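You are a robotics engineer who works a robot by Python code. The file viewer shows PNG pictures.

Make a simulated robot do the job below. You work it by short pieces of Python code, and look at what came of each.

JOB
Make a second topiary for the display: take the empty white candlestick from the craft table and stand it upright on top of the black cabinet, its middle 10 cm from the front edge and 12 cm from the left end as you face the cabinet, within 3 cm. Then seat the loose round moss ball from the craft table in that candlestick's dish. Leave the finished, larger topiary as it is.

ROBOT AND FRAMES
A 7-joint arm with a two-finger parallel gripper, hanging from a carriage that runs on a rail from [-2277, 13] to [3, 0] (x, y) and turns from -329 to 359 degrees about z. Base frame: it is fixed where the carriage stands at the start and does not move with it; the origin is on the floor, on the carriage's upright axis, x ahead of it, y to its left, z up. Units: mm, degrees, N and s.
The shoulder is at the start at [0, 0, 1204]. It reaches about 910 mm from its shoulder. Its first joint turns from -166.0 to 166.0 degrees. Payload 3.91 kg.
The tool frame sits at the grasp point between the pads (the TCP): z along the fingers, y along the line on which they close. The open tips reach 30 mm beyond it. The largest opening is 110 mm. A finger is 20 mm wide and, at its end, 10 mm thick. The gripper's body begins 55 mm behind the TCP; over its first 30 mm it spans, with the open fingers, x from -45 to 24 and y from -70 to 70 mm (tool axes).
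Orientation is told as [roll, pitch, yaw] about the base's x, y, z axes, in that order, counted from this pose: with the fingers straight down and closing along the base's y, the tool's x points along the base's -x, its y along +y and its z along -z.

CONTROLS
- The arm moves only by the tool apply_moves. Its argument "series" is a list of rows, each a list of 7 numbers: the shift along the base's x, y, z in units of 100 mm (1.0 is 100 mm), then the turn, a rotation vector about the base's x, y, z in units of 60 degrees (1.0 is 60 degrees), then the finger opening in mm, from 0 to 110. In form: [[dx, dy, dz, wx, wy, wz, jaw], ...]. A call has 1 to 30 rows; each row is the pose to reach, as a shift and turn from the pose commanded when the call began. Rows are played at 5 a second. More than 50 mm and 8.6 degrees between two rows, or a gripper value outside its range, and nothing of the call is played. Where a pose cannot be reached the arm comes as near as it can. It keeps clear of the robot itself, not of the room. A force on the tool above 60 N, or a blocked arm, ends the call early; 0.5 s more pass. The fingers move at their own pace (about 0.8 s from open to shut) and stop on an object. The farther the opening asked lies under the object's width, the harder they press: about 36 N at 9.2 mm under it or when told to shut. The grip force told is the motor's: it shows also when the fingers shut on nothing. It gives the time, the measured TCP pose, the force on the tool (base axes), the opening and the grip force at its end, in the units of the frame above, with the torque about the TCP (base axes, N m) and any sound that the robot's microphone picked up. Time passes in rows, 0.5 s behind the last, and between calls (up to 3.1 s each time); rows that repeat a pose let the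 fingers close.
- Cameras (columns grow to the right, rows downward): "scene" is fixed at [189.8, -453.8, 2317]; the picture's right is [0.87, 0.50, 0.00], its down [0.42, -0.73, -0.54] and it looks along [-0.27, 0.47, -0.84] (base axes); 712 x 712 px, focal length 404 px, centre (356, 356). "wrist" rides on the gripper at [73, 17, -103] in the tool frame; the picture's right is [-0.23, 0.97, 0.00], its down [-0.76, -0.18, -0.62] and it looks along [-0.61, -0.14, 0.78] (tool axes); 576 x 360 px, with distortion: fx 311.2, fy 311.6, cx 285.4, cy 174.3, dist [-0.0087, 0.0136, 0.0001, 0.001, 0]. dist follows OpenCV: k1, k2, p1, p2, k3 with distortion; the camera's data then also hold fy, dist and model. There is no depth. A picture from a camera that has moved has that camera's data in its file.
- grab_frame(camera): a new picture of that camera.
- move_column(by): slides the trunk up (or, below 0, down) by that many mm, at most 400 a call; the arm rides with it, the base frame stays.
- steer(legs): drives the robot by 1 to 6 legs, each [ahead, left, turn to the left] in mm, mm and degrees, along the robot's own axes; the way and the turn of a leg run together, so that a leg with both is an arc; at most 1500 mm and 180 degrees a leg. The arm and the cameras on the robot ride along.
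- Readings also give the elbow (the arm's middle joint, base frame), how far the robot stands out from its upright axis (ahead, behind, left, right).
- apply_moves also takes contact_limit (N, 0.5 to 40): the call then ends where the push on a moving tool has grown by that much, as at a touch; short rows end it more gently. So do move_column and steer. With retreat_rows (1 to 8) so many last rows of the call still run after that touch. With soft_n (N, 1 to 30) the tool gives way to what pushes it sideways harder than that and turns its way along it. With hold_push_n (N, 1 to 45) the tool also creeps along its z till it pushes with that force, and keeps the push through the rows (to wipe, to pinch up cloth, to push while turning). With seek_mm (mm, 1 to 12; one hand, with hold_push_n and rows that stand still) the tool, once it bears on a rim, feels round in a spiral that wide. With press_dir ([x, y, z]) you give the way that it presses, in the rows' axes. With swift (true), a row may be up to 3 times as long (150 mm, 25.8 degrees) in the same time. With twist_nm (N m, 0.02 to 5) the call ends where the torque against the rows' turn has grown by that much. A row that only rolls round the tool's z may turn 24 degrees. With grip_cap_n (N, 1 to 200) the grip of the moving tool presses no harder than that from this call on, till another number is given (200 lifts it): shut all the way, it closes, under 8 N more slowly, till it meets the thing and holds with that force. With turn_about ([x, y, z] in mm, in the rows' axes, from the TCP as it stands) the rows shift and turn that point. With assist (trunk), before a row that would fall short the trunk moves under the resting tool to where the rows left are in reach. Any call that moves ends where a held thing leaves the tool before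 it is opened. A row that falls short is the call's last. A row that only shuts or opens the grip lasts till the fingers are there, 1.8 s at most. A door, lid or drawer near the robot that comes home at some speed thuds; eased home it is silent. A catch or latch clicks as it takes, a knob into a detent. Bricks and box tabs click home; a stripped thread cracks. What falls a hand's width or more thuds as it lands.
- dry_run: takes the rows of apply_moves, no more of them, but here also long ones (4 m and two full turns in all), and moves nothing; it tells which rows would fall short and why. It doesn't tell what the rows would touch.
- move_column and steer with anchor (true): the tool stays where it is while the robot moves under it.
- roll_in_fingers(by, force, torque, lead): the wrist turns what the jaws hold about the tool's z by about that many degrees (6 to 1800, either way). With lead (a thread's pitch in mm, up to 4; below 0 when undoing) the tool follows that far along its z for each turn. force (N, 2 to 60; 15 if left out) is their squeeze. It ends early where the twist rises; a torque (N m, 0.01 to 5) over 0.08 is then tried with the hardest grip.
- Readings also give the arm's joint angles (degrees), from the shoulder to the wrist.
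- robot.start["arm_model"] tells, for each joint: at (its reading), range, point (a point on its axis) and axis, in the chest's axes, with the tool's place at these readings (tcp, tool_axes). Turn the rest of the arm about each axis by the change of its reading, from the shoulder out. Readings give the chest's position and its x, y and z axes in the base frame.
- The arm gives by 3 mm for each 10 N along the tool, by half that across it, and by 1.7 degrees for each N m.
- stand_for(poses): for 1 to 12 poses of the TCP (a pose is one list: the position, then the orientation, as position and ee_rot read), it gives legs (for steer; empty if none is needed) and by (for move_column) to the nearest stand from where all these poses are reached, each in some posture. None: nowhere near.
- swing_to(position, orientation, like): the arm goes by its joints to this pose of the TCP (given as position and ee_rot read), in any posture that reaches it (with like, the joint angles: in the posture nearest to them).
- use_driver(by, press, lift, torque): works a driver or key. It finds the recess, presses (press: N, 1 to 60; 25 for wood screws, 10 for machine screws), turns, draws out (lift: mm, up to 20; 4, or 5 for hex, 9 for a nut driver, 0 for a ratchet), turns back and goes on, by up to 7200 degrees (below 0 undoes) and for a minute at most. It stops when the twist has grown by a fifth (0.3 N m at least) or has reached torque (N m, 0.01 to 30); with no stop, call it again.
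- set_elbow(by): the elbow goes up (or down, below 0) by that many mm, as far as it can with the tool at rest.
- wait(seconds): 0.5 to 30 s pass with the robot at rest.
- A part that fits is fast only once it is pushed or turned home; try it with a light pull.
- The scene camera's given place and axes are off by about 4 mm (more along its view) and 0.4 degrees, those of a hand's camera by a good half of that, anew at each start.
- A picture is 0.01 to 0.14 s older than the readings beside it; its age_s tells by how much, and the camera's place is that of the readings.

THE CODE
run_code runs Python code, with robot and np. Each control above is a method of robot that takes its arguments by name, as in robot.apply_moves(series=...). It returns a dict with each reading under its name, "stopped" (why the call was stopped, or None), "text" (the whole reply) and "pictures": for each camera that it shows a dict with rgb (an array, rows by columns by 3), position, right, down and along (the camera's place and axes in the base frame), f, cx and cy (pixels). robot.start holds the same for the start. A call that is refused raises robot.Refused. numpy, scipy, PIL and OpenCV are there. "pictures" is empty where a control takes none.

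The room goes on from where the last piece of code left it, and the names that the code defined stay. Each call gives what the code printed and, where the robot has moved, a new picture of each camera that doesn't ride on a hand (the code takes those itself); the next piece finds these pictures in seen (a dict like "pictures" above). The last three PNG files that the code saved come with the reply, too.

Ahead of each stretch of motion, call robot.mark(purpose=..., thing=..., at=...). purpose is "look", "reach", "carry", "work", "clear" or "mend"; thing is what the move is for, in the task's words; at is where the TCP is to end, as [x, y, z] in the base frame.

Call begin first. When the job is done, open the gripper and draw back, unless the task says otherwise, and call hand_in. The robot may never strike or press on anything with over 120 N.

Request:
begin()

```text
The code runs in /workdir/runs/start0.
time_s: 0.0
position: [540.9, 43.5, 1070.0]
ee_rot: [0.0, 0.0, 0.0]
force: [1.0, 0.6, 0.0]
torque: [0.02, -0.04, 0.01]
gripper_width: 110.1
grasp_force: 0.1
joint angles: [34.7, 76.6, -64.1, 90.1, 75.2, -115.2, 48.9]
elbow: [308.7, -172.3, 1137.2]
trunk travel left (down, up): [-206.0, 374.0]
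robot x, y, heading: [0.2, 1.3, 0.4]
stands out: [597.0, 99.0, 122.0, 256.0]
chest position: [-0.2, -0.4, 1204.2]
chest axes: [[1.0, 0.0, 0.0], [0.0, 1.0, 0.0], [0.0, 0.0, 1.0]]
at 0 s; pictures: scene
```

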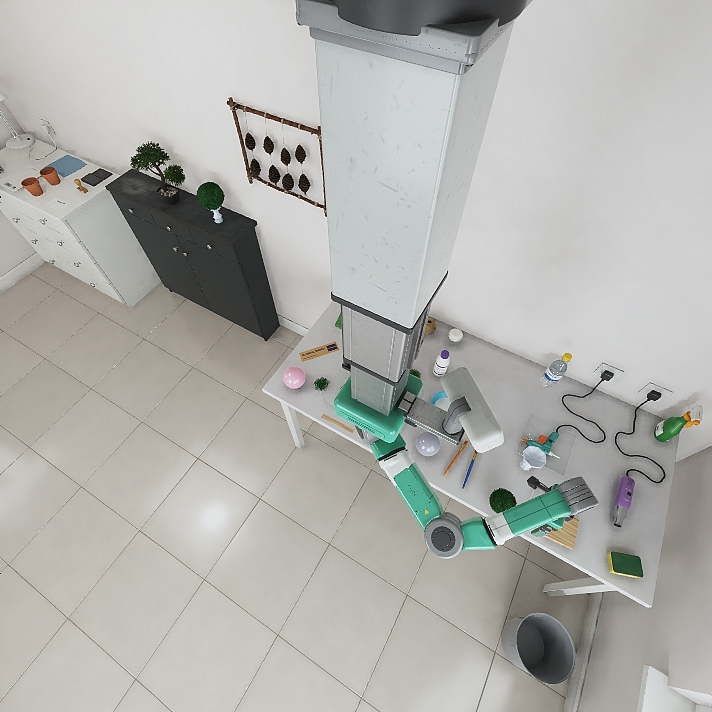

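```python
from PIL import Image
import cv2
s=robot.start
for k,v in s.items():
    if k not in('pictures','text'): print(k,v)
for k,v in s['pictures'].items():
    print(k,{a:b for a,b in v.items() if a!='rgb'})
w=robot.grab_frame(camera='wrist')
print(w.keys())
print(w['text'])
W0=w['pictures']['wrist']
print({a:b for a,b in W0.items() if a!='rgb'})
S0=s['pictures']['scene']
def save(p,name,box=None,z=2):
    im=Image.fromarray(p['rgb'] if isinstance(p,dict) else p)
    if box: im=im.crop(box)
    im=im.resize((int(im.width*z),int(im.height*z)),Image.LANCZOS); im.save(name)
save(W0,'w0.png')
save(S0,'s0a.png',(400,320,712,632),4)
save(S0,'s0b.png',(80,110,320,350),5)
```

```text
stopped None
time_s 0.0
position [540.9, 43.5, 1070.0]
ee_rot [0.0, 0.0, 0.0]
force [1.0, 0.6, 0.0]
torque [0.02, -0.04, 0.01]
gripper_width 110.1
grasp_force 0.1
joint angles [34.7, 76.6, -64.1, 90.1, 75.2, -115.2, 48.9]
elbow [308.7, -172.3, 1137.2]
trunk travel left (down, up) [-206.0, 374.0]
robot x, y, heading [0.2, 1.3, 0.4]
stands out [597.0, 99.0, 122.0, 256.0]
chest position [-0.2, -0.4, 1204.2]
chest axes [[1.0, 0.0, 0.0], [0.0, 1.0, 0.0], [0.0, 0.0, 1.0]]
arm_model {'at': [34.75, 76.63, -64.12, 90.06, 75.21, -115.17, 48.9], 'range': [[-164.0, 164.0], [-66.0, 124.0], [-147.0, 147.0], [2.0, 147.0], [-164.0, 164.0], [-115.0, 115.0], [-172.0, 172.0]], 'point': [[0.0, 0.0, 102.8], [0.0, 0.0, 0.0], [85.3, -59.2, -24.6], [306.6, -171.6, -66.3], [402.2, -117.2, -28.1], [541.5, 42.6, 71.4], [541.5, 42.6, 1.4]], 'axis': [[0.0, 0.0, -1.0], [-0.57, -0.8217, 0.0], [0.7994, -0.5545, -0.2312], [-0.0779, -0.4772, 0.8753], [0.5949, 0.6823, 0.4249], [0.7536, -0.6573, 0.0002], [0.0, -0.0004, -1.0]], 'slides': [False, False, False, False, False, False, False], 'tcp': [541.5, 42.5, -133.6], 'tool_axes':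 [[-1.0, -0.0002, 0.0], [-0.0002, 1.0, -0.0004], [0.0, -0.0004, -1.0]]}
scene {'position': array([ 189.8, -453.8, 2317. ]), 'right': array([0.8664, 0.4994, 0.    ]), 'down': array([ 0.4214, -0.731 , -0.5367]), 'along': array([-0.268 ,  0.465 , -0.8437]), 'f': 404.4, 'cx': 356.0, 'cy': 356.0, 'age_s': 0.08}
wrist {'position': array([ 469.2,   58.7, 1174.3]), 'right': array([2.286e-01, 9.735e-01, 7.000e-04]), 'down': array([ 0.7615, -0.1793,  0.6229]), 'along': array([ 0.6065, -0.1419, -0.7823]), 'f': 311.2, 'cx': 285.4, 'cy': 174.3, 'fy': 311.6, 'dist': array([-0.0087,  0.0136,  0.0001,  0.001 ,  0.    ]), 'model': 'radial', 'age_s': 0.039}
dict_keys(['stopped', 'text', 'taken', 'pictures'])
taken
{'position': array([ 469.2,   58.7, 1174.3]), 'right': array([2.286e-01, 9.735e-01, 7.000e-04]), 'down': array([ 0.7615, -0.1793,  0.6229]), 'along': array([ 0.6065, -0.1419, -0.7823]), 'f': 311.2, 'cx': 285.4, 'cy': 174.3, 'fy': 311.6, 'dist': array([-0.0087,  0.0136,  0.0001,  0.001 ,  0.    ]), 'model': 'radial', 'age_s': 0.039}
at 0 s; pictures: w0.png, s0a.png, s0b.png
```

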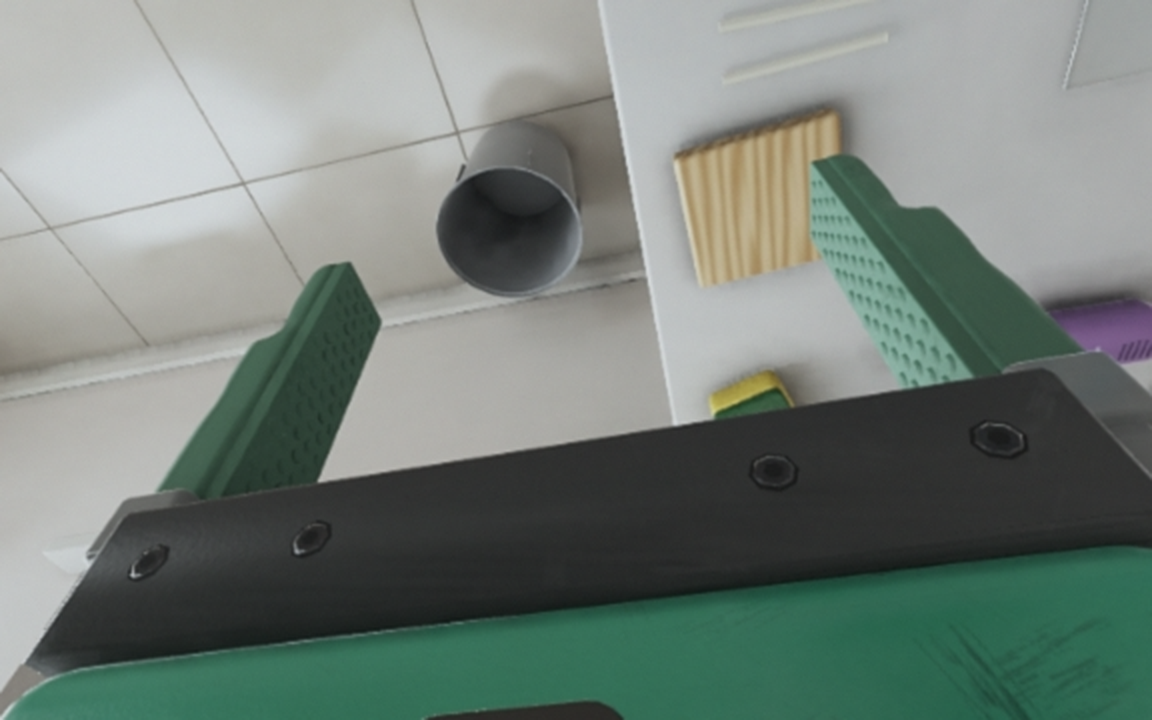

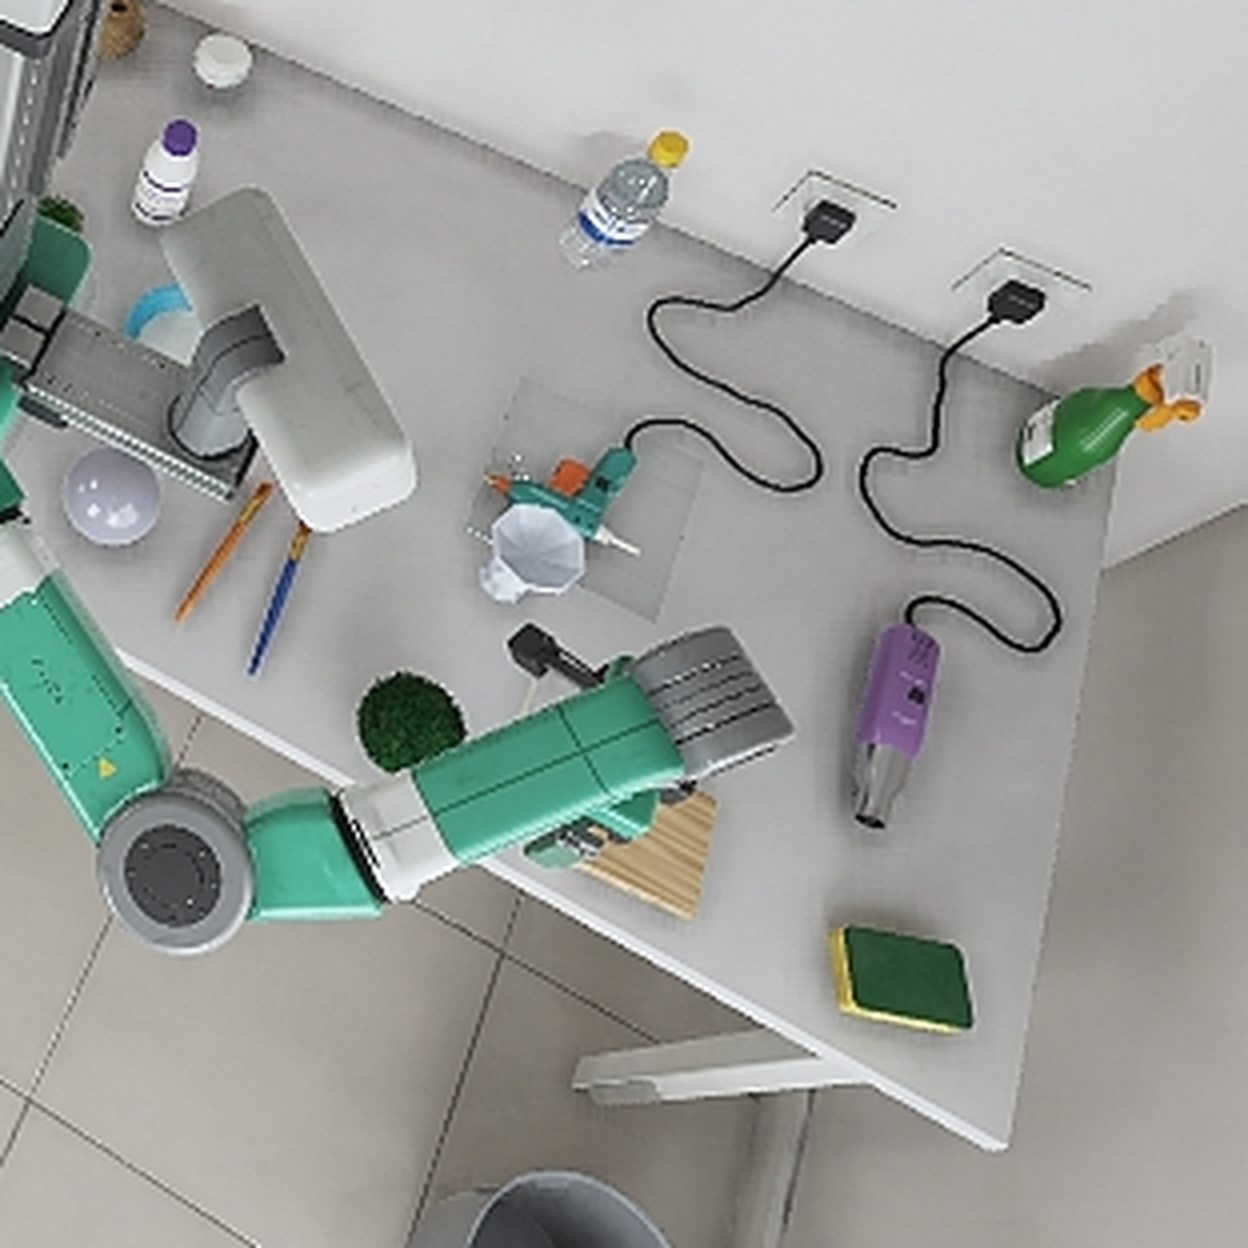

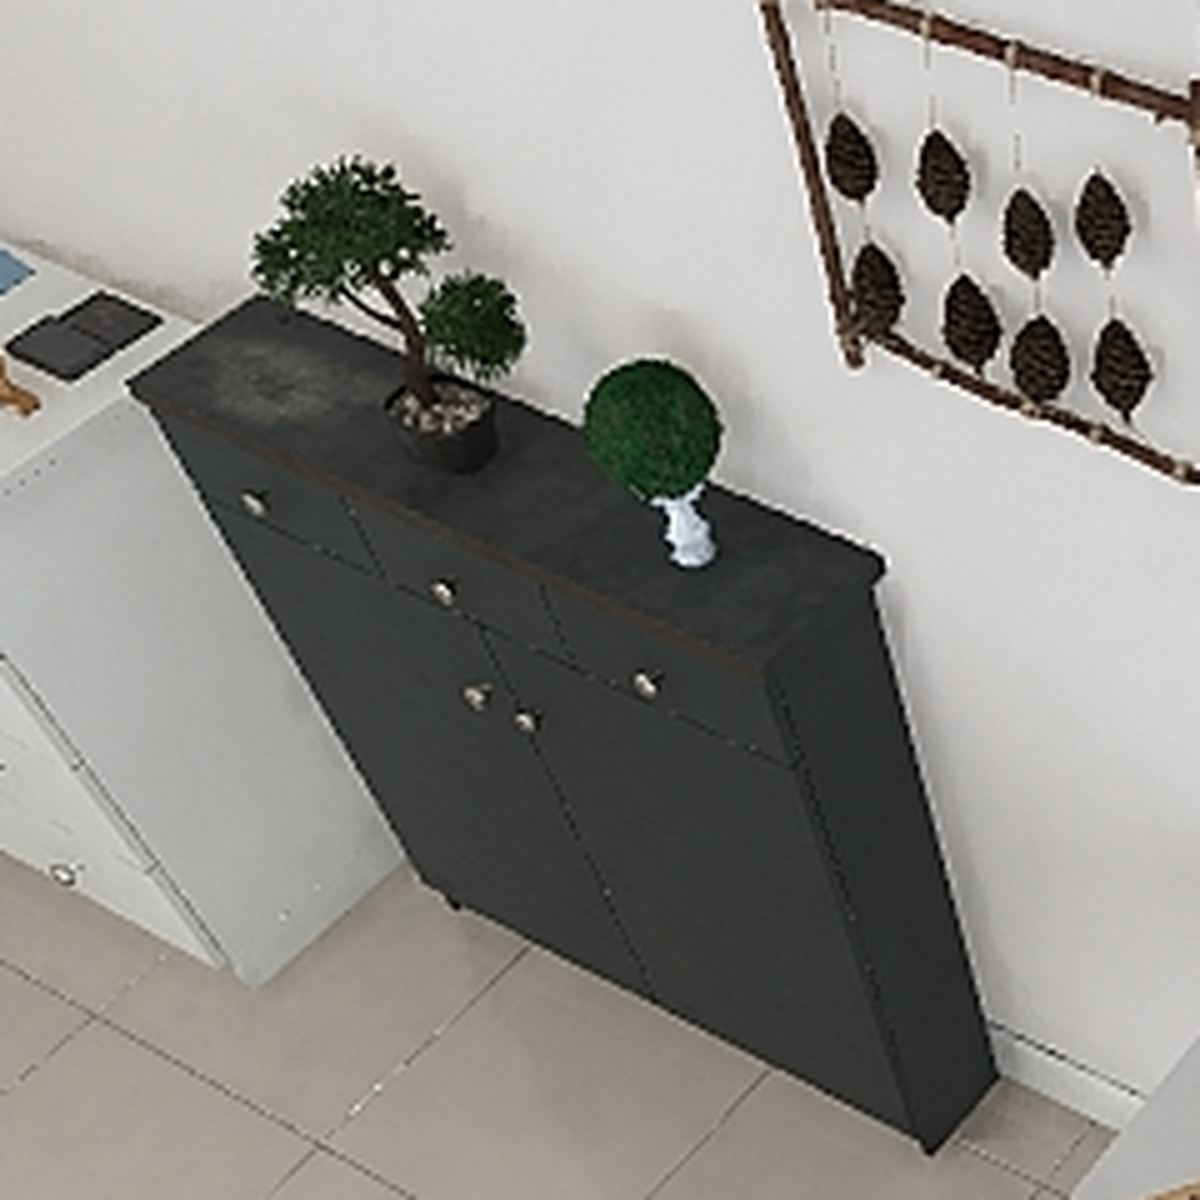

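```python
def ray(p,u,v):
    if 'dist' in p:
        K=np.array([[p['f'],0,p['cx']],[0,p['fy'],p['cy']],[0,0,1]])
        x,y=cv2.undistortPoints(np.array([[[u,v]]],float),K,np.array(p['dist']))[0,0]
    else:
        x=(u-p['cx'])/p['f']; y=(v-p['cy'])/p['f']
    d=x*np.array(p['right'])+y*np.array(p['down'])+np.array(p['along'])
    return np.array(p['position'],float),d/np.linalg.norm(d)
def onz(p,u,v,z):
    o,d=ray(p,u,v); return o+d*(z-o[2])/d[2]
def proj(p,X):
    X=np.atleast_2d(np.array(X,float))-p['position']
    c=np.stack([X@p['right'],X@p['down'],X@p['along']],1)
    if 'dist' in p:
        K=np.array([[p['f'],0,p['cx']],[0,p['fy'],p['cy']],[0,0,1]])
        return cv2.projectPoints(c,np.zeros(3),np.zeros(3),K,np.array(p['dist']))[0][:,0]
    return np.stack([p['cx']+p['f']*c[:,0]/c[:,2],p['cy']+p['f']*c[:,1]/c[:,2]],1)
def tri(*obs):
    A=np.zeros((3,3));b=np.zeros(3);rs=[]
    for p,u,v in obs:
        o,d=ray(p,u,v);M=np.eye(3)-np.outer(d,d);A+=M;b+=M@o;rs.append((o,M))
    X=np.linalg.solve(A,b)
    return X.round(1),[round(float(np.linalg.norm(M@(X-o))),1) for o,M in rs]
np.set_printoptions(suppress=True,precision=2)
a=lambda x,y:(400+x/4-.5,320+y/4-.5)
b=lambda x,y:(80+x/5-.5,110+y/5-.5)
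h=lambda x,y:(x/2-.5,y/2-.5)
print('board',tri((S0,*a(695,918)),(W0,*h(700,288))))
print('mat',tri((S0,*a(656,621)),(W0,*h(1065,90))))
print('sponge',tri((S0,*a(846,927)),(W0,*h(775,390))))
print('cab foot FR',onz(S0,*b(930,1155),0),'BR',onz(S0,*b(1000,1078),0),'FL',onz(S0,*b(457,910),0))
for z in (850,900,950,1000):
    print(z,[onz(S0,*b(*q),z) for q in [(128,384),(260,295),(885,558),(760,668)]])
for z in (720,750,780):
    print(z,[onz(S0,*q,z) for q in [a(1003,1146),(262,388),a(503,585),a(412,722)]])
save(S0,'s0a.png',(480,420,580,530),10)
save(S0,'s0b.png',(180,165,250,235),14)
save(S0,'s0c.png',(250,290,480,480),5)
```

```text
board (array([759.4,  95.9, 748.6]), [1.8, 1.8])
mat (array([652.5, 329.3, 771. ]), [1.3, 1.3])
sponge (array([866.3, 146.7, 770. ]), [1.6, 1.6])
cab foot FR [-1155.82   619.39     0.  ] BR [-1149.83   776.98     0.  ] FL [-2046.75   625.11     0.  ]
850 [array([-2140.32,   641.83,   850.  ]), array([-2139.11,   845.08,   850.  ]), array([-1182.46,   839.51,   850.  ]), array([-1189.49,   635.74,   850.  ])]
900 [array([-2060.9 ,   604.48,   900.  ]), array([-2059.73,   800.81,   900.  ]), array([-1135.69,   795.43,   900.  ]), array([-1142.48,   598.61,   900.  ])]
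950 [array([-1981.48,   567.14,   950.  ]), array([-1980.36,   756.54,   950.  ]), array([-1088.92,   751.35,   950.  ]), array([-1095.47,   561.47,   950.  ])]
1000 [array([-1902.06,   529.8 ,  1000.  ]), array([-1900.98,   712.27,  1000.  ]), array([-1042.15,   707.27,  1000.  ]), array([-1048.46,   524.34,  1000.  ])]
720 [array([1036.09,   57.67,  720.  ]), array([-596.01,   70.76,  720.  ]), array([527.12, 313.94, 720.  ]), array([492.16, 141.32, 720.  ])]
750 [array([1020.19,   48.06,  750.  ]), array([-581.25,   60.9 ,  750.  ]), array([520.78, 299.52, 750.  ]), array([486.48, 130.14, 750.  ])]
780 [array([1004.29,   38.45,  780.  ]), array([-566.49,   51.05,  780.  ]), array([514.44, 285.1 , 780.  ]), array([480.8 , 118.96, 780.  ])]
at 0 s; pictures: s0a.png, s0b.png, s0c.png
```

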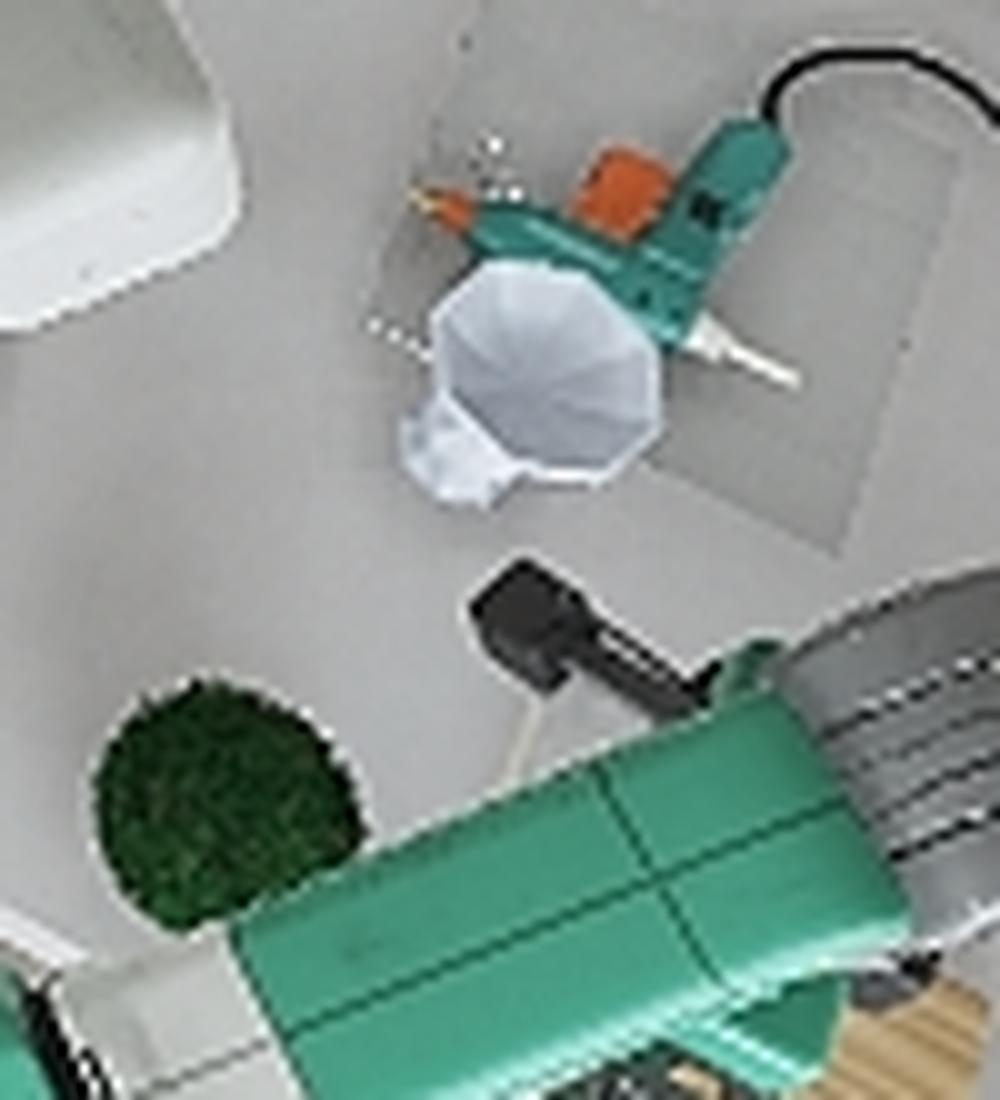

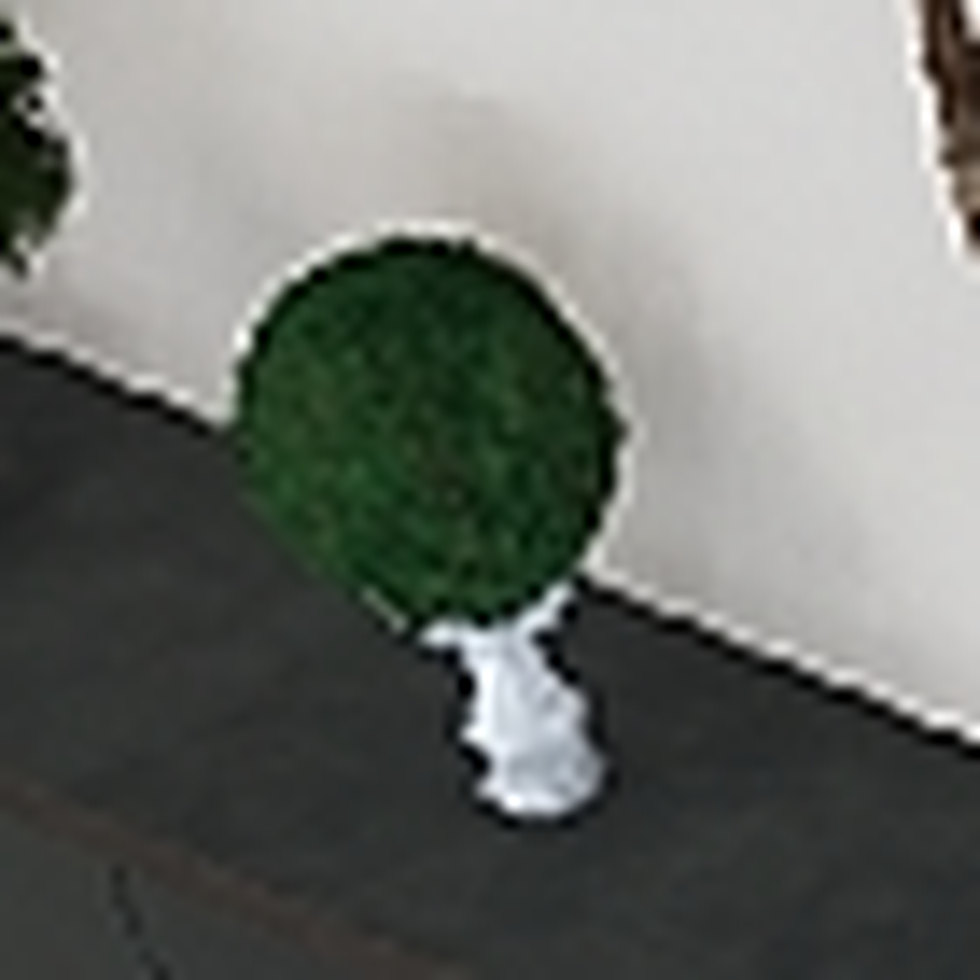

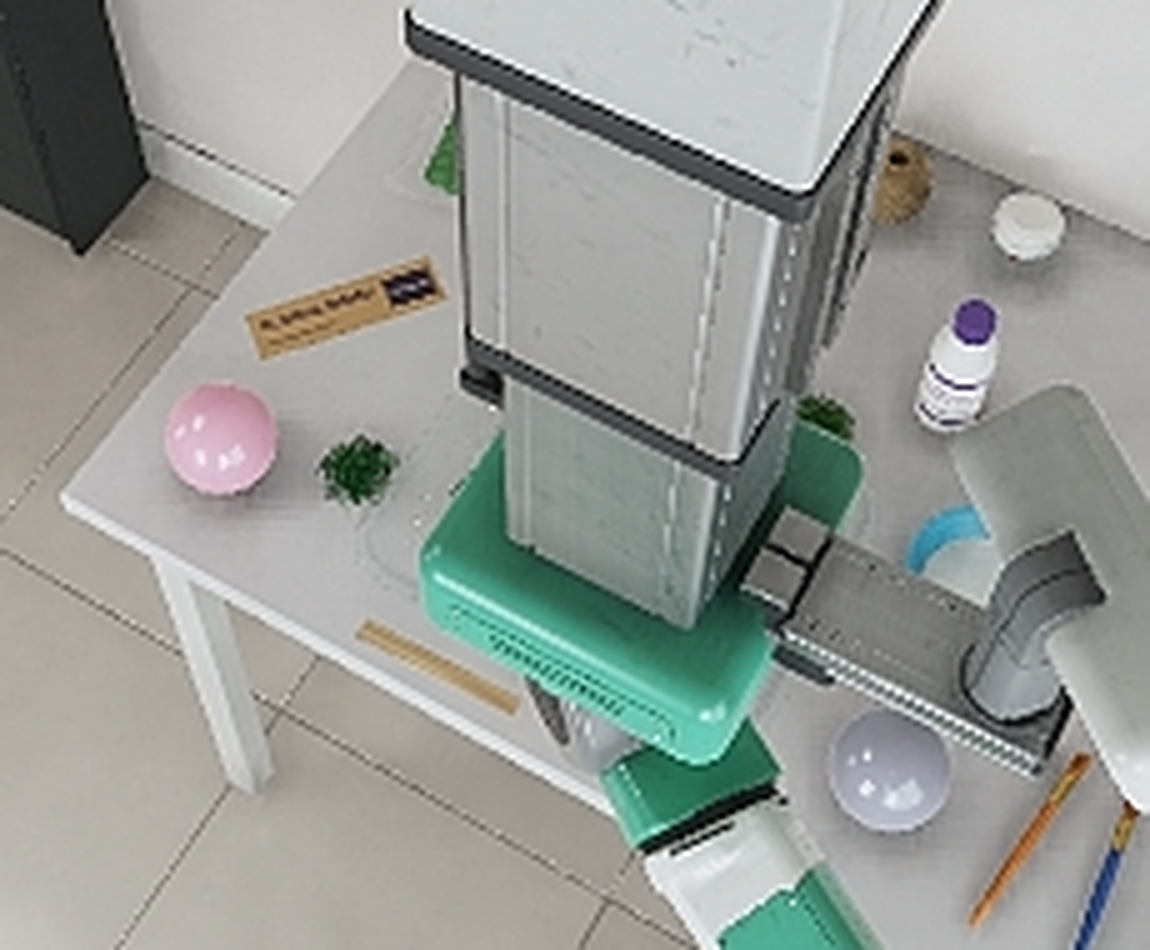

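```python
from scipy.spatial.transform import Rotation as Rot, Slerp
c=lambda x,y:(480+x/10-.5,420+y/10-.5)
V=[(487,260),(578,268),(650,330),(664,420),(605,484),(520,474),(441,405),(430,318)]
for z in (840,860,880):
    P=np.array([onz(S0,*c(*q),z) for q in V]); m=P.mean(0)
    print(z,m,np.linalg.norm(P-m,axis=1),np.degrees(np.arctan2(*(P-m)[:,1::-1].T))%45)
print('base',onz(S0,*c(462,447),755))
print('ball',onz(S0,*c(228,806),795))
def ony(p,u,v,y):
    o,d=ray(p,u,v); return o+d*(y-o[1])/d[1]
print('pot',onz(S0,*b(455,445),890))
for q in [(252,260),(350,230),(350,155),(450,240),(290,300),(475,325)]:
    print(q,ony(S0,*b(*q),720))
R0=np.diag([-1.,1,-1])
def Rof(rpy): return Rot.from_euler('xyz',rpy,degrees=True).as_matrix()@R0
for tilt in (15,20,25,30,35):
    print(tilt,Rof([0,-tilt,90])[:,2],robot.stand_for(poses=[[-1955,710,985,0,-tilt,90],[-1955,710,1060,0,-tilt,90]])['text'])
print(robot.stand_for(poses=[[523,303,850,0,-30,30]])['text'])
```

```text
840 [519.88 307.49 840.  ] [44.17 44.5  44.95 43.53 44.77 44.04 44.72 43.92] [ 1.59  1.61  4.43  3.5  44.47  4.1   2.83  3.41]
860 [515.41 297.19 860.  ] [43.57 43.9  44.34 42.94 44.17 43.44 44.12 43.32] [ 1.59  1.61  4.43  3.5  44.47  4.1   2.83  3.41]
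880 [510.94 286.88 880.  ] [42.97 43.3  43.73 42.35 43.56 42.85 43.51 42.73] [ 1.59  1.61  4.43  3.5  44.47  4.1   2.83  3.41]
base [519.38 303.99 755.  ]
ball [477.45 112.67 795.  ]
pot [-1675.34   716.77   890.  ]
(252, 260) [-1896.43   720.    1037.91]
(350, 230) [-1695.4    720.    1132.56]
(350, 155) [-1640.75   720.    1225.1 ]
(450, 240) [-1539.57   720.    1169.38]
(290, 300) [-1862.04   720.    1002.3 ]
(475, 325) [-1555.56   720.    1073.31]
15 [ 0.    0.26 -0.97] legs: None
by: None
20 [ 0.    0.34 -0.94] legs: None
by: None
25 [ 0.    0.42 -0.91] legs: None
by: None
30 [ 0.    0.5  -0.87] legs: None
by: None
35 [ 0.    0.57 -0.82] legs: None
by: None
legs: []
by: 0.0
at 0 s; pictures: scene
```

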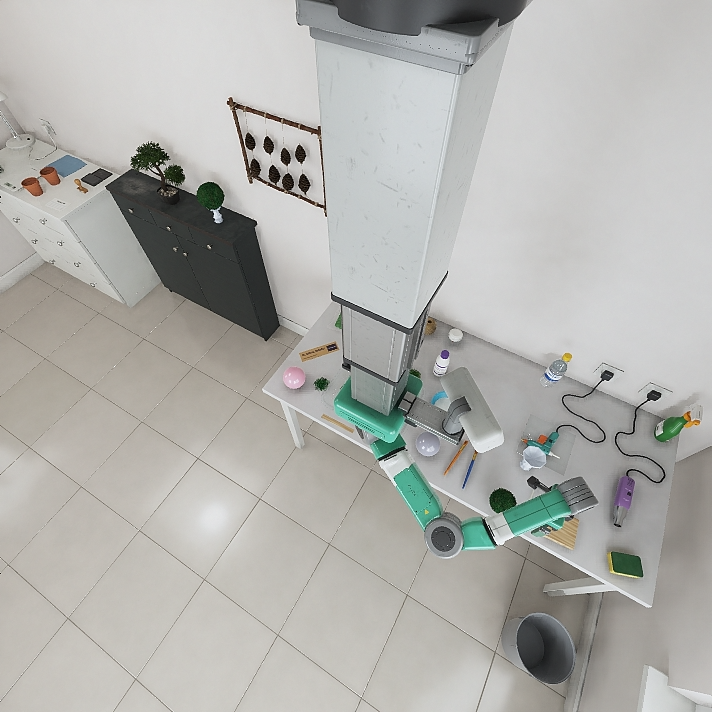

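```python
AM=s['arm_model']
from scipy.optimize import least_squares
def fk(q):
    R=np.eye(3);t=np.zeros(3);pts=[]
    for i in range(7):
        p=np.array(AM['point'][i]);ax=np.array(AM['axis'][i]);ax=ax/np.linalg.norm(ax)
        pts.append(R@p+t)
        Ri=Rot.from_rotvec(ax*np.radians(q[i]-AM['at'][i])).as_matrix()
        t=R@(p-Ri@p)+t;R=R@Ri
    return R@np.array(AM['tcp'])+t,R@np.array(AM['tool_axes']).T,np.array(pts)
rng=np.array(AM['range'])
def ik(P,R,q0,chest):
    q0=np.clip(q0,rng[:,0]+.1,rng[:,1]-.1)
    def f(q):
        p,r,_=fk(q)
        return np.r_[p+chest-P,300*Rot.from_matrix(r@R.T).as_rotvec(),0.01*(q-q0)]
    r=least_squares(f,q0,bounds=(rng[:,0],rng[:,1]))
    return r.x,np.linalg.norm(r.fun[:6]),fk(r.x)[2][3]+chest
q0=np.array(AM['at'])
for tilt in (15,25,30,35,45):
    q,e,el=ik(np.array([519,305,845]),Rof([0,-tilt,25]),q0,np.array([0,0,1204]))
    print(tilt,'pick',q.round(0),round(e,1),el)
    for z in (985,1080):
        q2,e,el=ik(np.array([-1955,710,z]),Rof([0,-tilt,90]),q,np.array([-1955,11,1204]))
        print('   place',q2.round(0),round(e,1),el)
    print(robot.stand_for(poses=[[0,700,985,0,-tilt,90],[0,700,1080,0,-tilt,90]])['text'])
```

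```text
15 pick [ 12.  62. -82.  83.  50. -83.  44.] 0.0 [ 316.05  -27.29 1039.04]
   place [-62.  79. -74.  59.  65. -84.  28.] 0.0 [-1822.96   338.55  1148.14]
   place [-63.  87. -71.  57.  70. -91.  28.] 0.0 [-1826.92   344.8   1199.36]
legs: []
by: 0.0
25 pick [ 16.  59. -85.  91.  40. -78.  49.] 0.0 [ 304.56  -50.18 1023.54]
   place [-56.  77. -76.  71.  58. -78.  35.] 0.0 [-1791.72   320.48  1130.5 ]
   place [-57.  85. -72.  70.  64. -85.  34.] 0.0 [-1792.82   328.9   1182.05]
legs: []
by: 0.0
30 pick [ 18.  58. -87.  94.  35. -75.  51.] 0.0 [ 297.66  -59.97 1015.2 ]
   place [-54.  75. -77.  76.  54. -75.  38.] 0.0 [-1779.6    311.54  1121.79]
   place [-55.  83. -72.  76.  61. -81.  37.] 0.0 [-1779.36   320.95  1173.53]
legs: []
by: 0.0
35 pick [ 21.  56. -89.  97.  29. -72.  53.] 0.0 [ 289.99  -68.7  1006.44]
   place [-51.  74. -78.  80.  50. -71.  41.] 0.0 [-1769.29   302.69  1113.05]
   place [-52.  82. -73.  80.  57. -78.  40.] 0.0 [-1767.66   313.04  1165.02]
legs: []
by: 0.0
45 pick [ 24.  53. -93. 100.  16. -67.  57.] 0.0 [272.54 -83.01 987.95]
   place [-47.  71. -81.  87.  39. -65.  47.] 0.0 [-1753.21   285.55  1095.61]
   place [-48.  79. -75.  88.  47. -71.  45.] 0.0 [-1748.63   297.59  1148.16]
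legs: []
by: 0.0
at 0 s; pictures: scene
```

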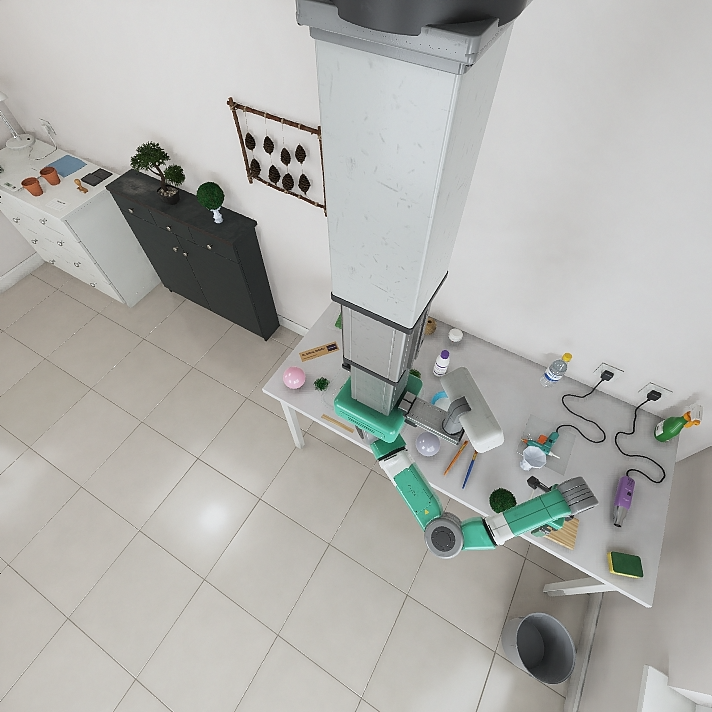

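```python
from scipy.interpolate import CubicSpline, PchipInterpolator
last=s
def cur(): return np.array(last['position'],float),Rof(last['ee_rot'])
def plan(wps,jaw,speed=170,wspeed=30,jaw0=None,ease=True,nmin=3):
    # wps: list of (pos, rpy); a smooth path through them
    p0,r0=cur()
    P=np.array([p0]+[np.array(w[0],float) for w in wps]); Rs=Rot.from_matrix([r0]+[Rof(w[1]) for w in wps])
    RV=(Rs*Rs[0].inv()).as_rotvec()
    dt=np.maximum(np.linalg.norm(np.diff(P,axis=0),axis=1)/speed,np.degrees((Rs[1:]*Rs[:-1].inv()).magnitude())/wspeed)+1e-6
    T=np.r_[0,np.cumsum(dt)]
    fp=PchipInterpolator(T,P); sl=Slerp(T,Rs)
    n=max(nmin,int(np.ceil(T[-1]*5)))
    while True:
        u=np.arange(0,n+1)/n
        if ease: u=0.35*u+0.65*(3*u**2-2*u**3)
        t=np.clip(u*T[-1],0,T[-1]); pp=fp(t); rr=sl(t)
        if np.linalg.norm(np.diff(pp,axis=0),axis=1).max()<48 and np.degrees((rr[1:]*rr[:-1].inv()).magnitude()).max()<8.2: break
        n+=1
    rows=[]
    for i in range(1,n+1):
        rows.append([*((pp[i]-p0)/100),*(np.degrees((rr[i]*Rs[0].inv()).as_rotvec())/60),jaw])
    return [[float(x) for x in r] for r in rows]
def show(r):
    print({k:r[k] for k in r if k not in('text','pictures','chest axes')})
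def run(rows,**kw):
    global last
    last=robot.apply_moves(series=rows,**kw); show(last); return last
def wrist():
    return robot.grab_frame(camera='wrist')['pictures']['wrist']
def scene():
    return robot.grab_frame(camera='scene')['pictures']['scene']
rows=plan([([440,262,950],[0,-25,25.2])],110)
d=robot.dry_run(series=rows); print(len(rows),d['text'])
```

```text
8 every row is in reach
at 0 s; pictures: scene
```

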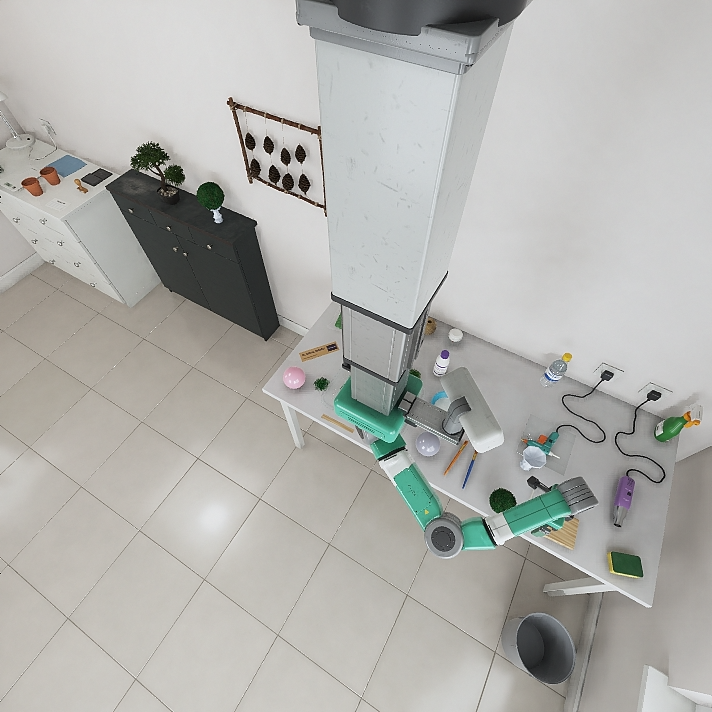

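```python
robot.mark(purpose='reach',thing='empty white candlestick',at=[519,305,845])
run(rows)
W1=wrist(); S1=scene()
save(W1,'w1.png'); save(S1,'s1.png',(400,380,640,600),4)
```

```text
{'stopped': None, 'time_s': 2.1, 'position': [443.2, 259.5, 949.5], 'ee_rot': [-0.1, -25.1, 25.2], 'force': [0.9, 0.0, -0.3], 'torque': [0.0, 0.01, -0.01], 'gripper_width': 110.1, 'grasp_force': 0.1, 'joint angles': [26.8, 73.5, -90.4, 116.7, 52.6, -85.8, 63.2], 'elbow': [321.2, -118.2, 1102.6], "joints allow a turn about the tool's z of": [160.0, -250.0], 'trunk travel left (down, up)': [-206.0, 374.0], 'robot x, y, heading': [0.2, 1.3, 0.4], 'stands out': [489.0, 95.0, 326.0, 184.0], 'chest position': [-0.2, -0.5, 1204.0]}
at 2 s; pictures: scene, w1.png, s1.png
```

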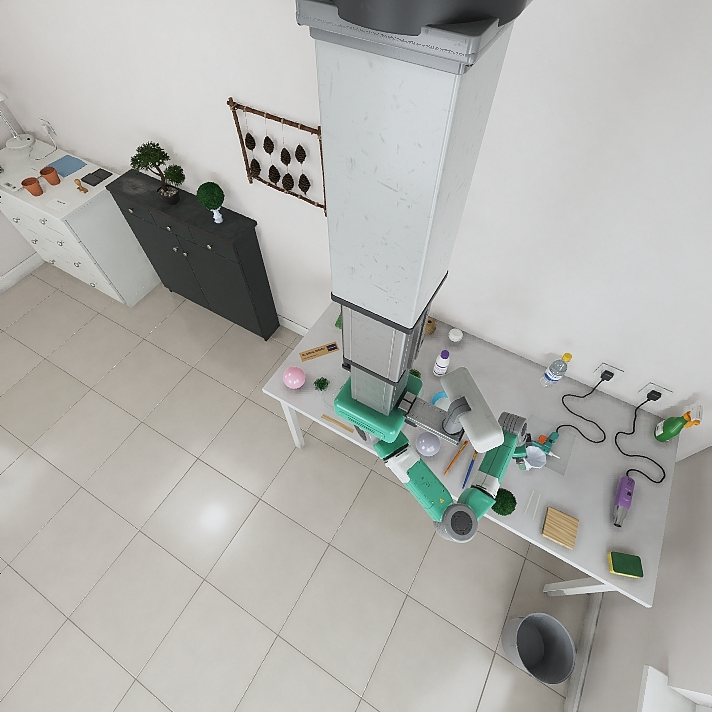

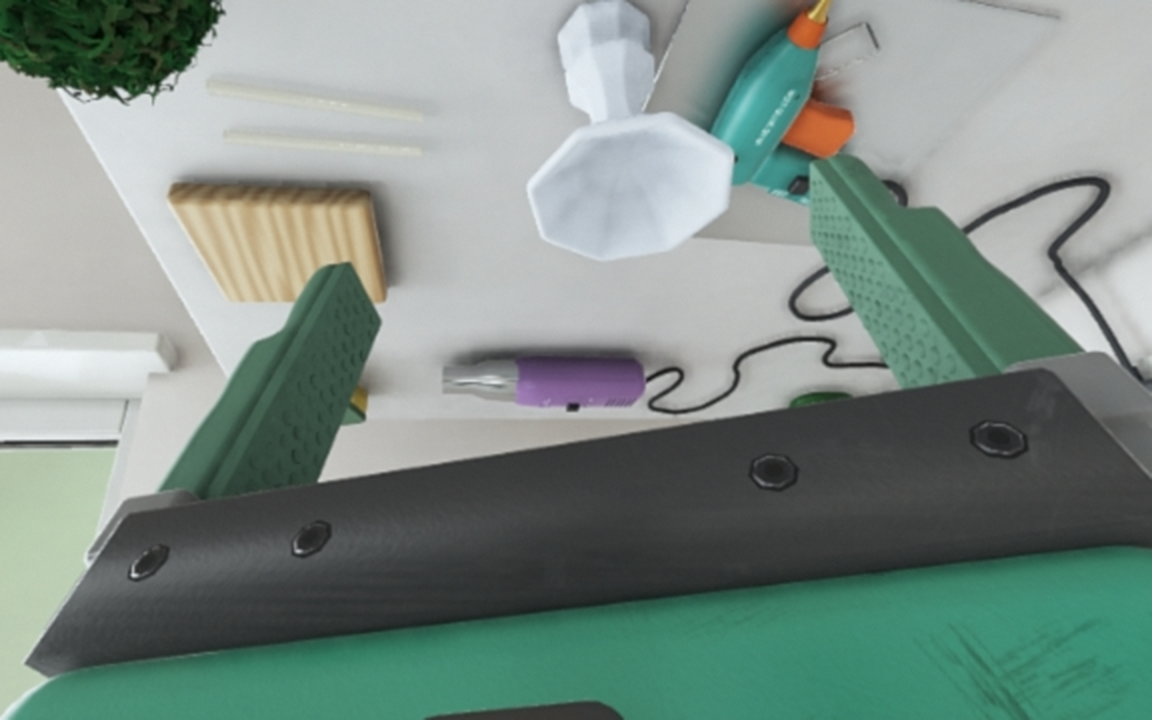

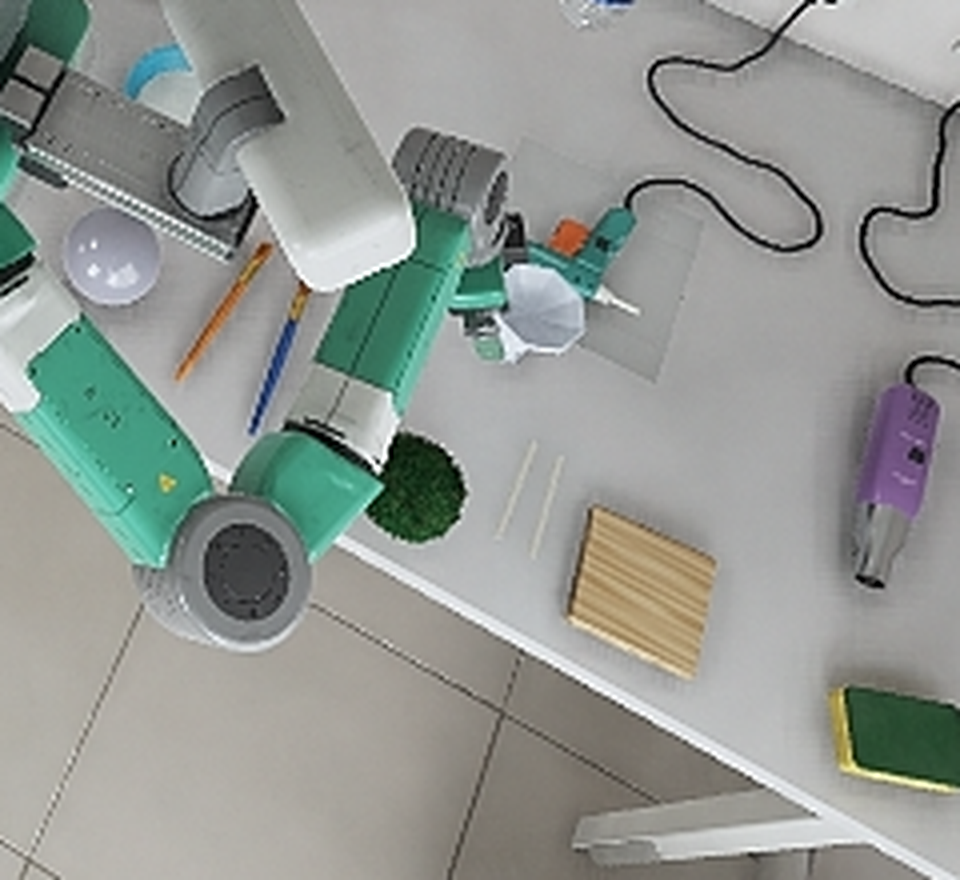

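```python
p0,r0=np.array(s['position']),Rof(s['ee_rot'])
camT=r0.T@(W0['position']-p0); camR=r0.T@np.stack([W0['right'],W0['down'],W0['along']],1)
def tcp_of(W):
    R=np.stack([W['right'],W['down'],W['along']],1)@np.linalg.inv(camR)
    return W['position']-R@camT, Rot.from_matrix(R@R0.T).as_euler('xyz',degrees=True)
print(camT,tcp_of(W1))
W1b=wrist(); print(tcp_of(W1b))
save(W1b,'w1.png',(245,0,385,140),8)
```

```text
[  71.7   15.2 -104.3] (array([442.11, 259.09, 949.71]), array([ -0.21, -25.2 ,  25.34]))
(array([442.11, 259.09, 949.71]), array([ -0.21, -25.2 ,  25.34]))
at 2 s; pictures: w1.png
```

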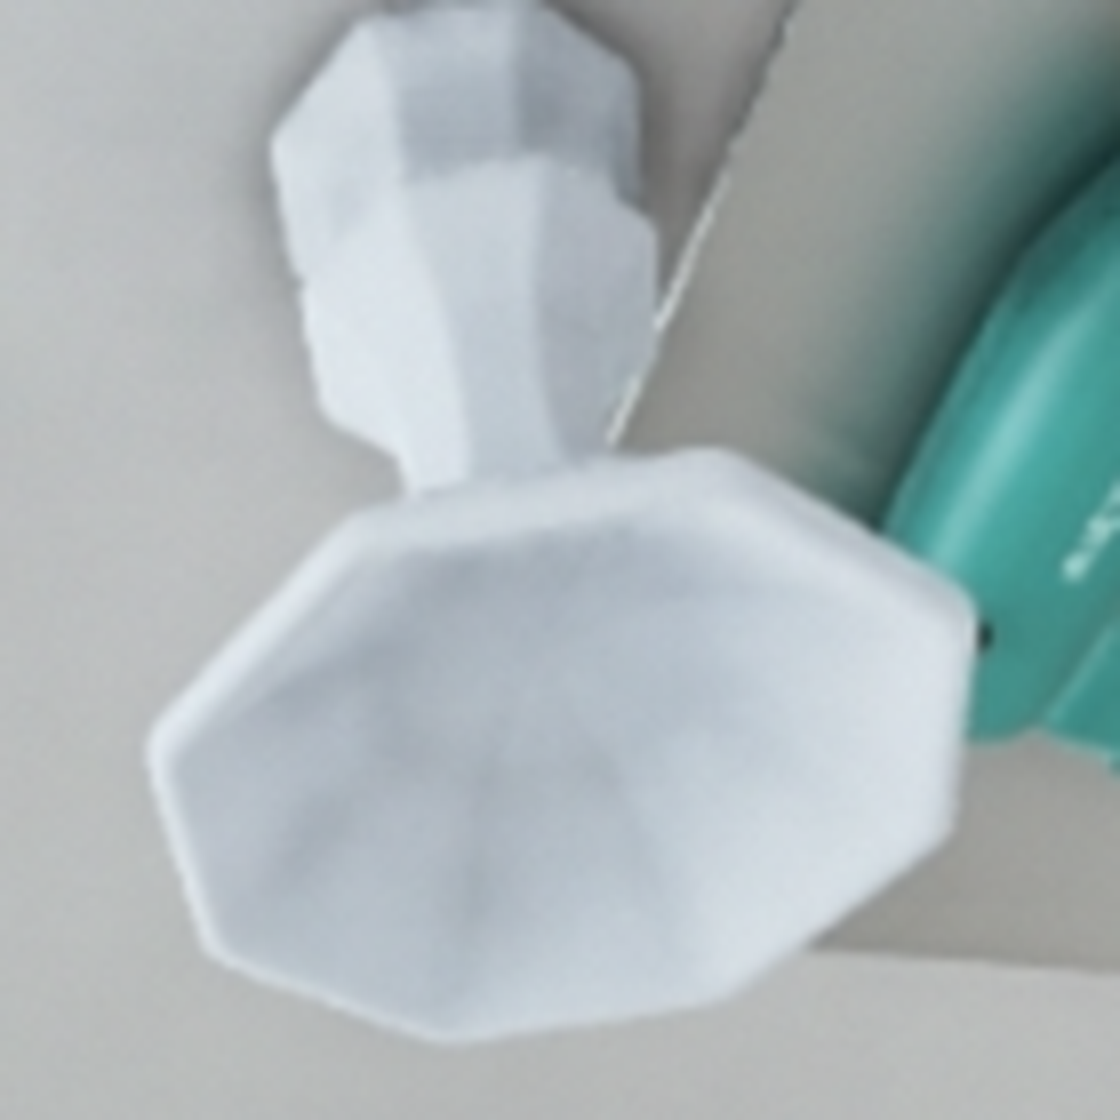

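```python
e=lambda x,y:(245+x/8-.5,y/8-.5)
VW=[(143,752),(352,528),(722,458),(980,612),(953,835),(728,1000),(450,1047),(207,957)]
for z in (840,850,860,870):
    P=np.array([onz(W1,*e(*q),z) for q in VW]); m=P.mean(0)
    print(z,m,np.linalg.norm(P-m,axis=1),np.degrees(np.arctan2(*(P-m)[:,1::-1].T))%45)
g=lambda x,y:(400+x/4-.5,380+y/4-.5)
print('stick1a',tri((W0,*h(720,26)),(W1,*h(207,86))),tri((S1,*g(497,538)),(W1,*h(207,86))))
print('stick2a',tri((W0,*h(723,79)),(W1,*h(224,136))),tri((S1,*g(533,557)),(W1,*h(224,136))))
print('stick2b',tri((W0,*h(888,37)),(W1,*h(421,152))),tri((S1,*g(561,456)),(W1,*h(421,152))))
print('board',tri((W0,*h(700,288)),(W1,*h(230,302))),tri((S1,*g(695,679)),(W1,*h(230,302))))
print('board2',tri((W0,*h(674,160)),(W1,*h(167,199))),tri((S1,*g(571,615)),(W1,*h(167,199))))
for z in (735,745,755):
    print(z,[onz(W1,*e(*q),z) for q in [(270,148),(365,20),(535,0),(637,75)]])
```

```text
840 [529.06 314.99 840.  ] [45.84 45.89 45.97 45.52 45.88 45.86 46.04 45.6 ] [43.52 43.74  0.22 43.53 43.85 43.66  0.18 43.74]
850 [517.97 309.89 850.  ] [43.2  43.24 43.32 42.9  43.24 43.22 43.38 42.97] [43.52 43.74  0.22 43.53 43.85 43.66  0.18 43.74]
860 [506.88 304.78 860.  ] [40.56 40.6  40.67 40.27 40.59 40.58 40.73 40.34] [43.52 43.74  0.22 43.53 43.85 43.66  0.18 43.74]
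870 [495.79 299.68 870.  ] [37.92 37.95 38.02 37.65 37.95 37.93 38.08 37.71] [43.52 43.74  0.22 43.53 43.85 43.66  0.18 43.74]
stick1a (array([570.1, 128.6, 755.2]), [0.7, 0.7]) (array([573.9, 124.7, 747.7]), [3.5, 3.5])
stick2a (array([601.9, 128.3, 754.4]), [1.0, 1.0]) (array([607.1, 124.8, 747.3]), [2.8, 2.8])
stick2b (array([599.5, 227.9, 755.5]), [0.0, 0.0]) (array([601.9, 225.7, 750.7]), [2.9, 2.9])
board (array([753.2,  97.7, 762.3]), [2.2, 2.2]) (array([757.9,  94.4, 757.7]), [4.4, 4.4])
board2 (array([644.8,  90.6, 762.8]), [1.5, 1.5]) (array([647.3,  88.8, 759.8]), [2.4, 2.4])
735 [array([533.28, 292.6 , 735.  ]), array([514.91, 300.26, 735.  ]), array([509.08, 319.78, 735.  ]), array([516.27, 335.31, 735.  ])]
745 [array([526.23, 290.22, 745.  ]), array([508.51, 297.61, 745.  ]), array([502.89, 316.43, 745.  ]), array([509.82, 331.39, 745.  ])]
755 [array([519.17, 287.84, 755.  ]), array([502.11, 294.96, 755.  ]), array([496.7 , 313.08, 755.  ]), array([503.37, 327.48, 755.  ])]
at 2 s; pictures: none, as the robot has not moved
```

```python
robot.mark(purpose='reach',thing='empty white candlestick',at=[518.5,309,846])
rows=plan([([489,297,898],[0,-25,22]),([518.5,309,846],[0,-25,22])],104,speed=95)
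run(rows)
W2=wrist(); print(tcp_of(W2)); save(W2,'w2.png')
```

```text
{'stopped': None, 'time_s': 4.1, 'position': [516.4, 311.6, 846.9], 'ee_rot': [-0.2, -24.7, 22.2], 'force': [0.6, -0.4, 0.6], 'torque': [0.0, -0.01, 0.01], 'gripper_width': 104.1, 'grasp_force': 0.1, 'joint angles': [14.9, 67.6, -93.6, 90.8, 46.5, -73.4, 58.7], 'elbow': [322.6, -47.3, 1065.9], "joints allow a turn about the tool's z of": [150.0, -260.0], 'trunk travel left (down, up)': [-206.0, 374.0], 'robot x, y, heading': [0.2, 1.3, 0.4], 'stands out': [558.0, 94.0, 377.0, 109.0], 'chest position': [-0.3, -0.4, 1203.7]}
(array([515.36, 312.21, 845.41]), array([ -0.14, -24.68,  22.23]))
at 4 s; pictures: scene, w2.png
```

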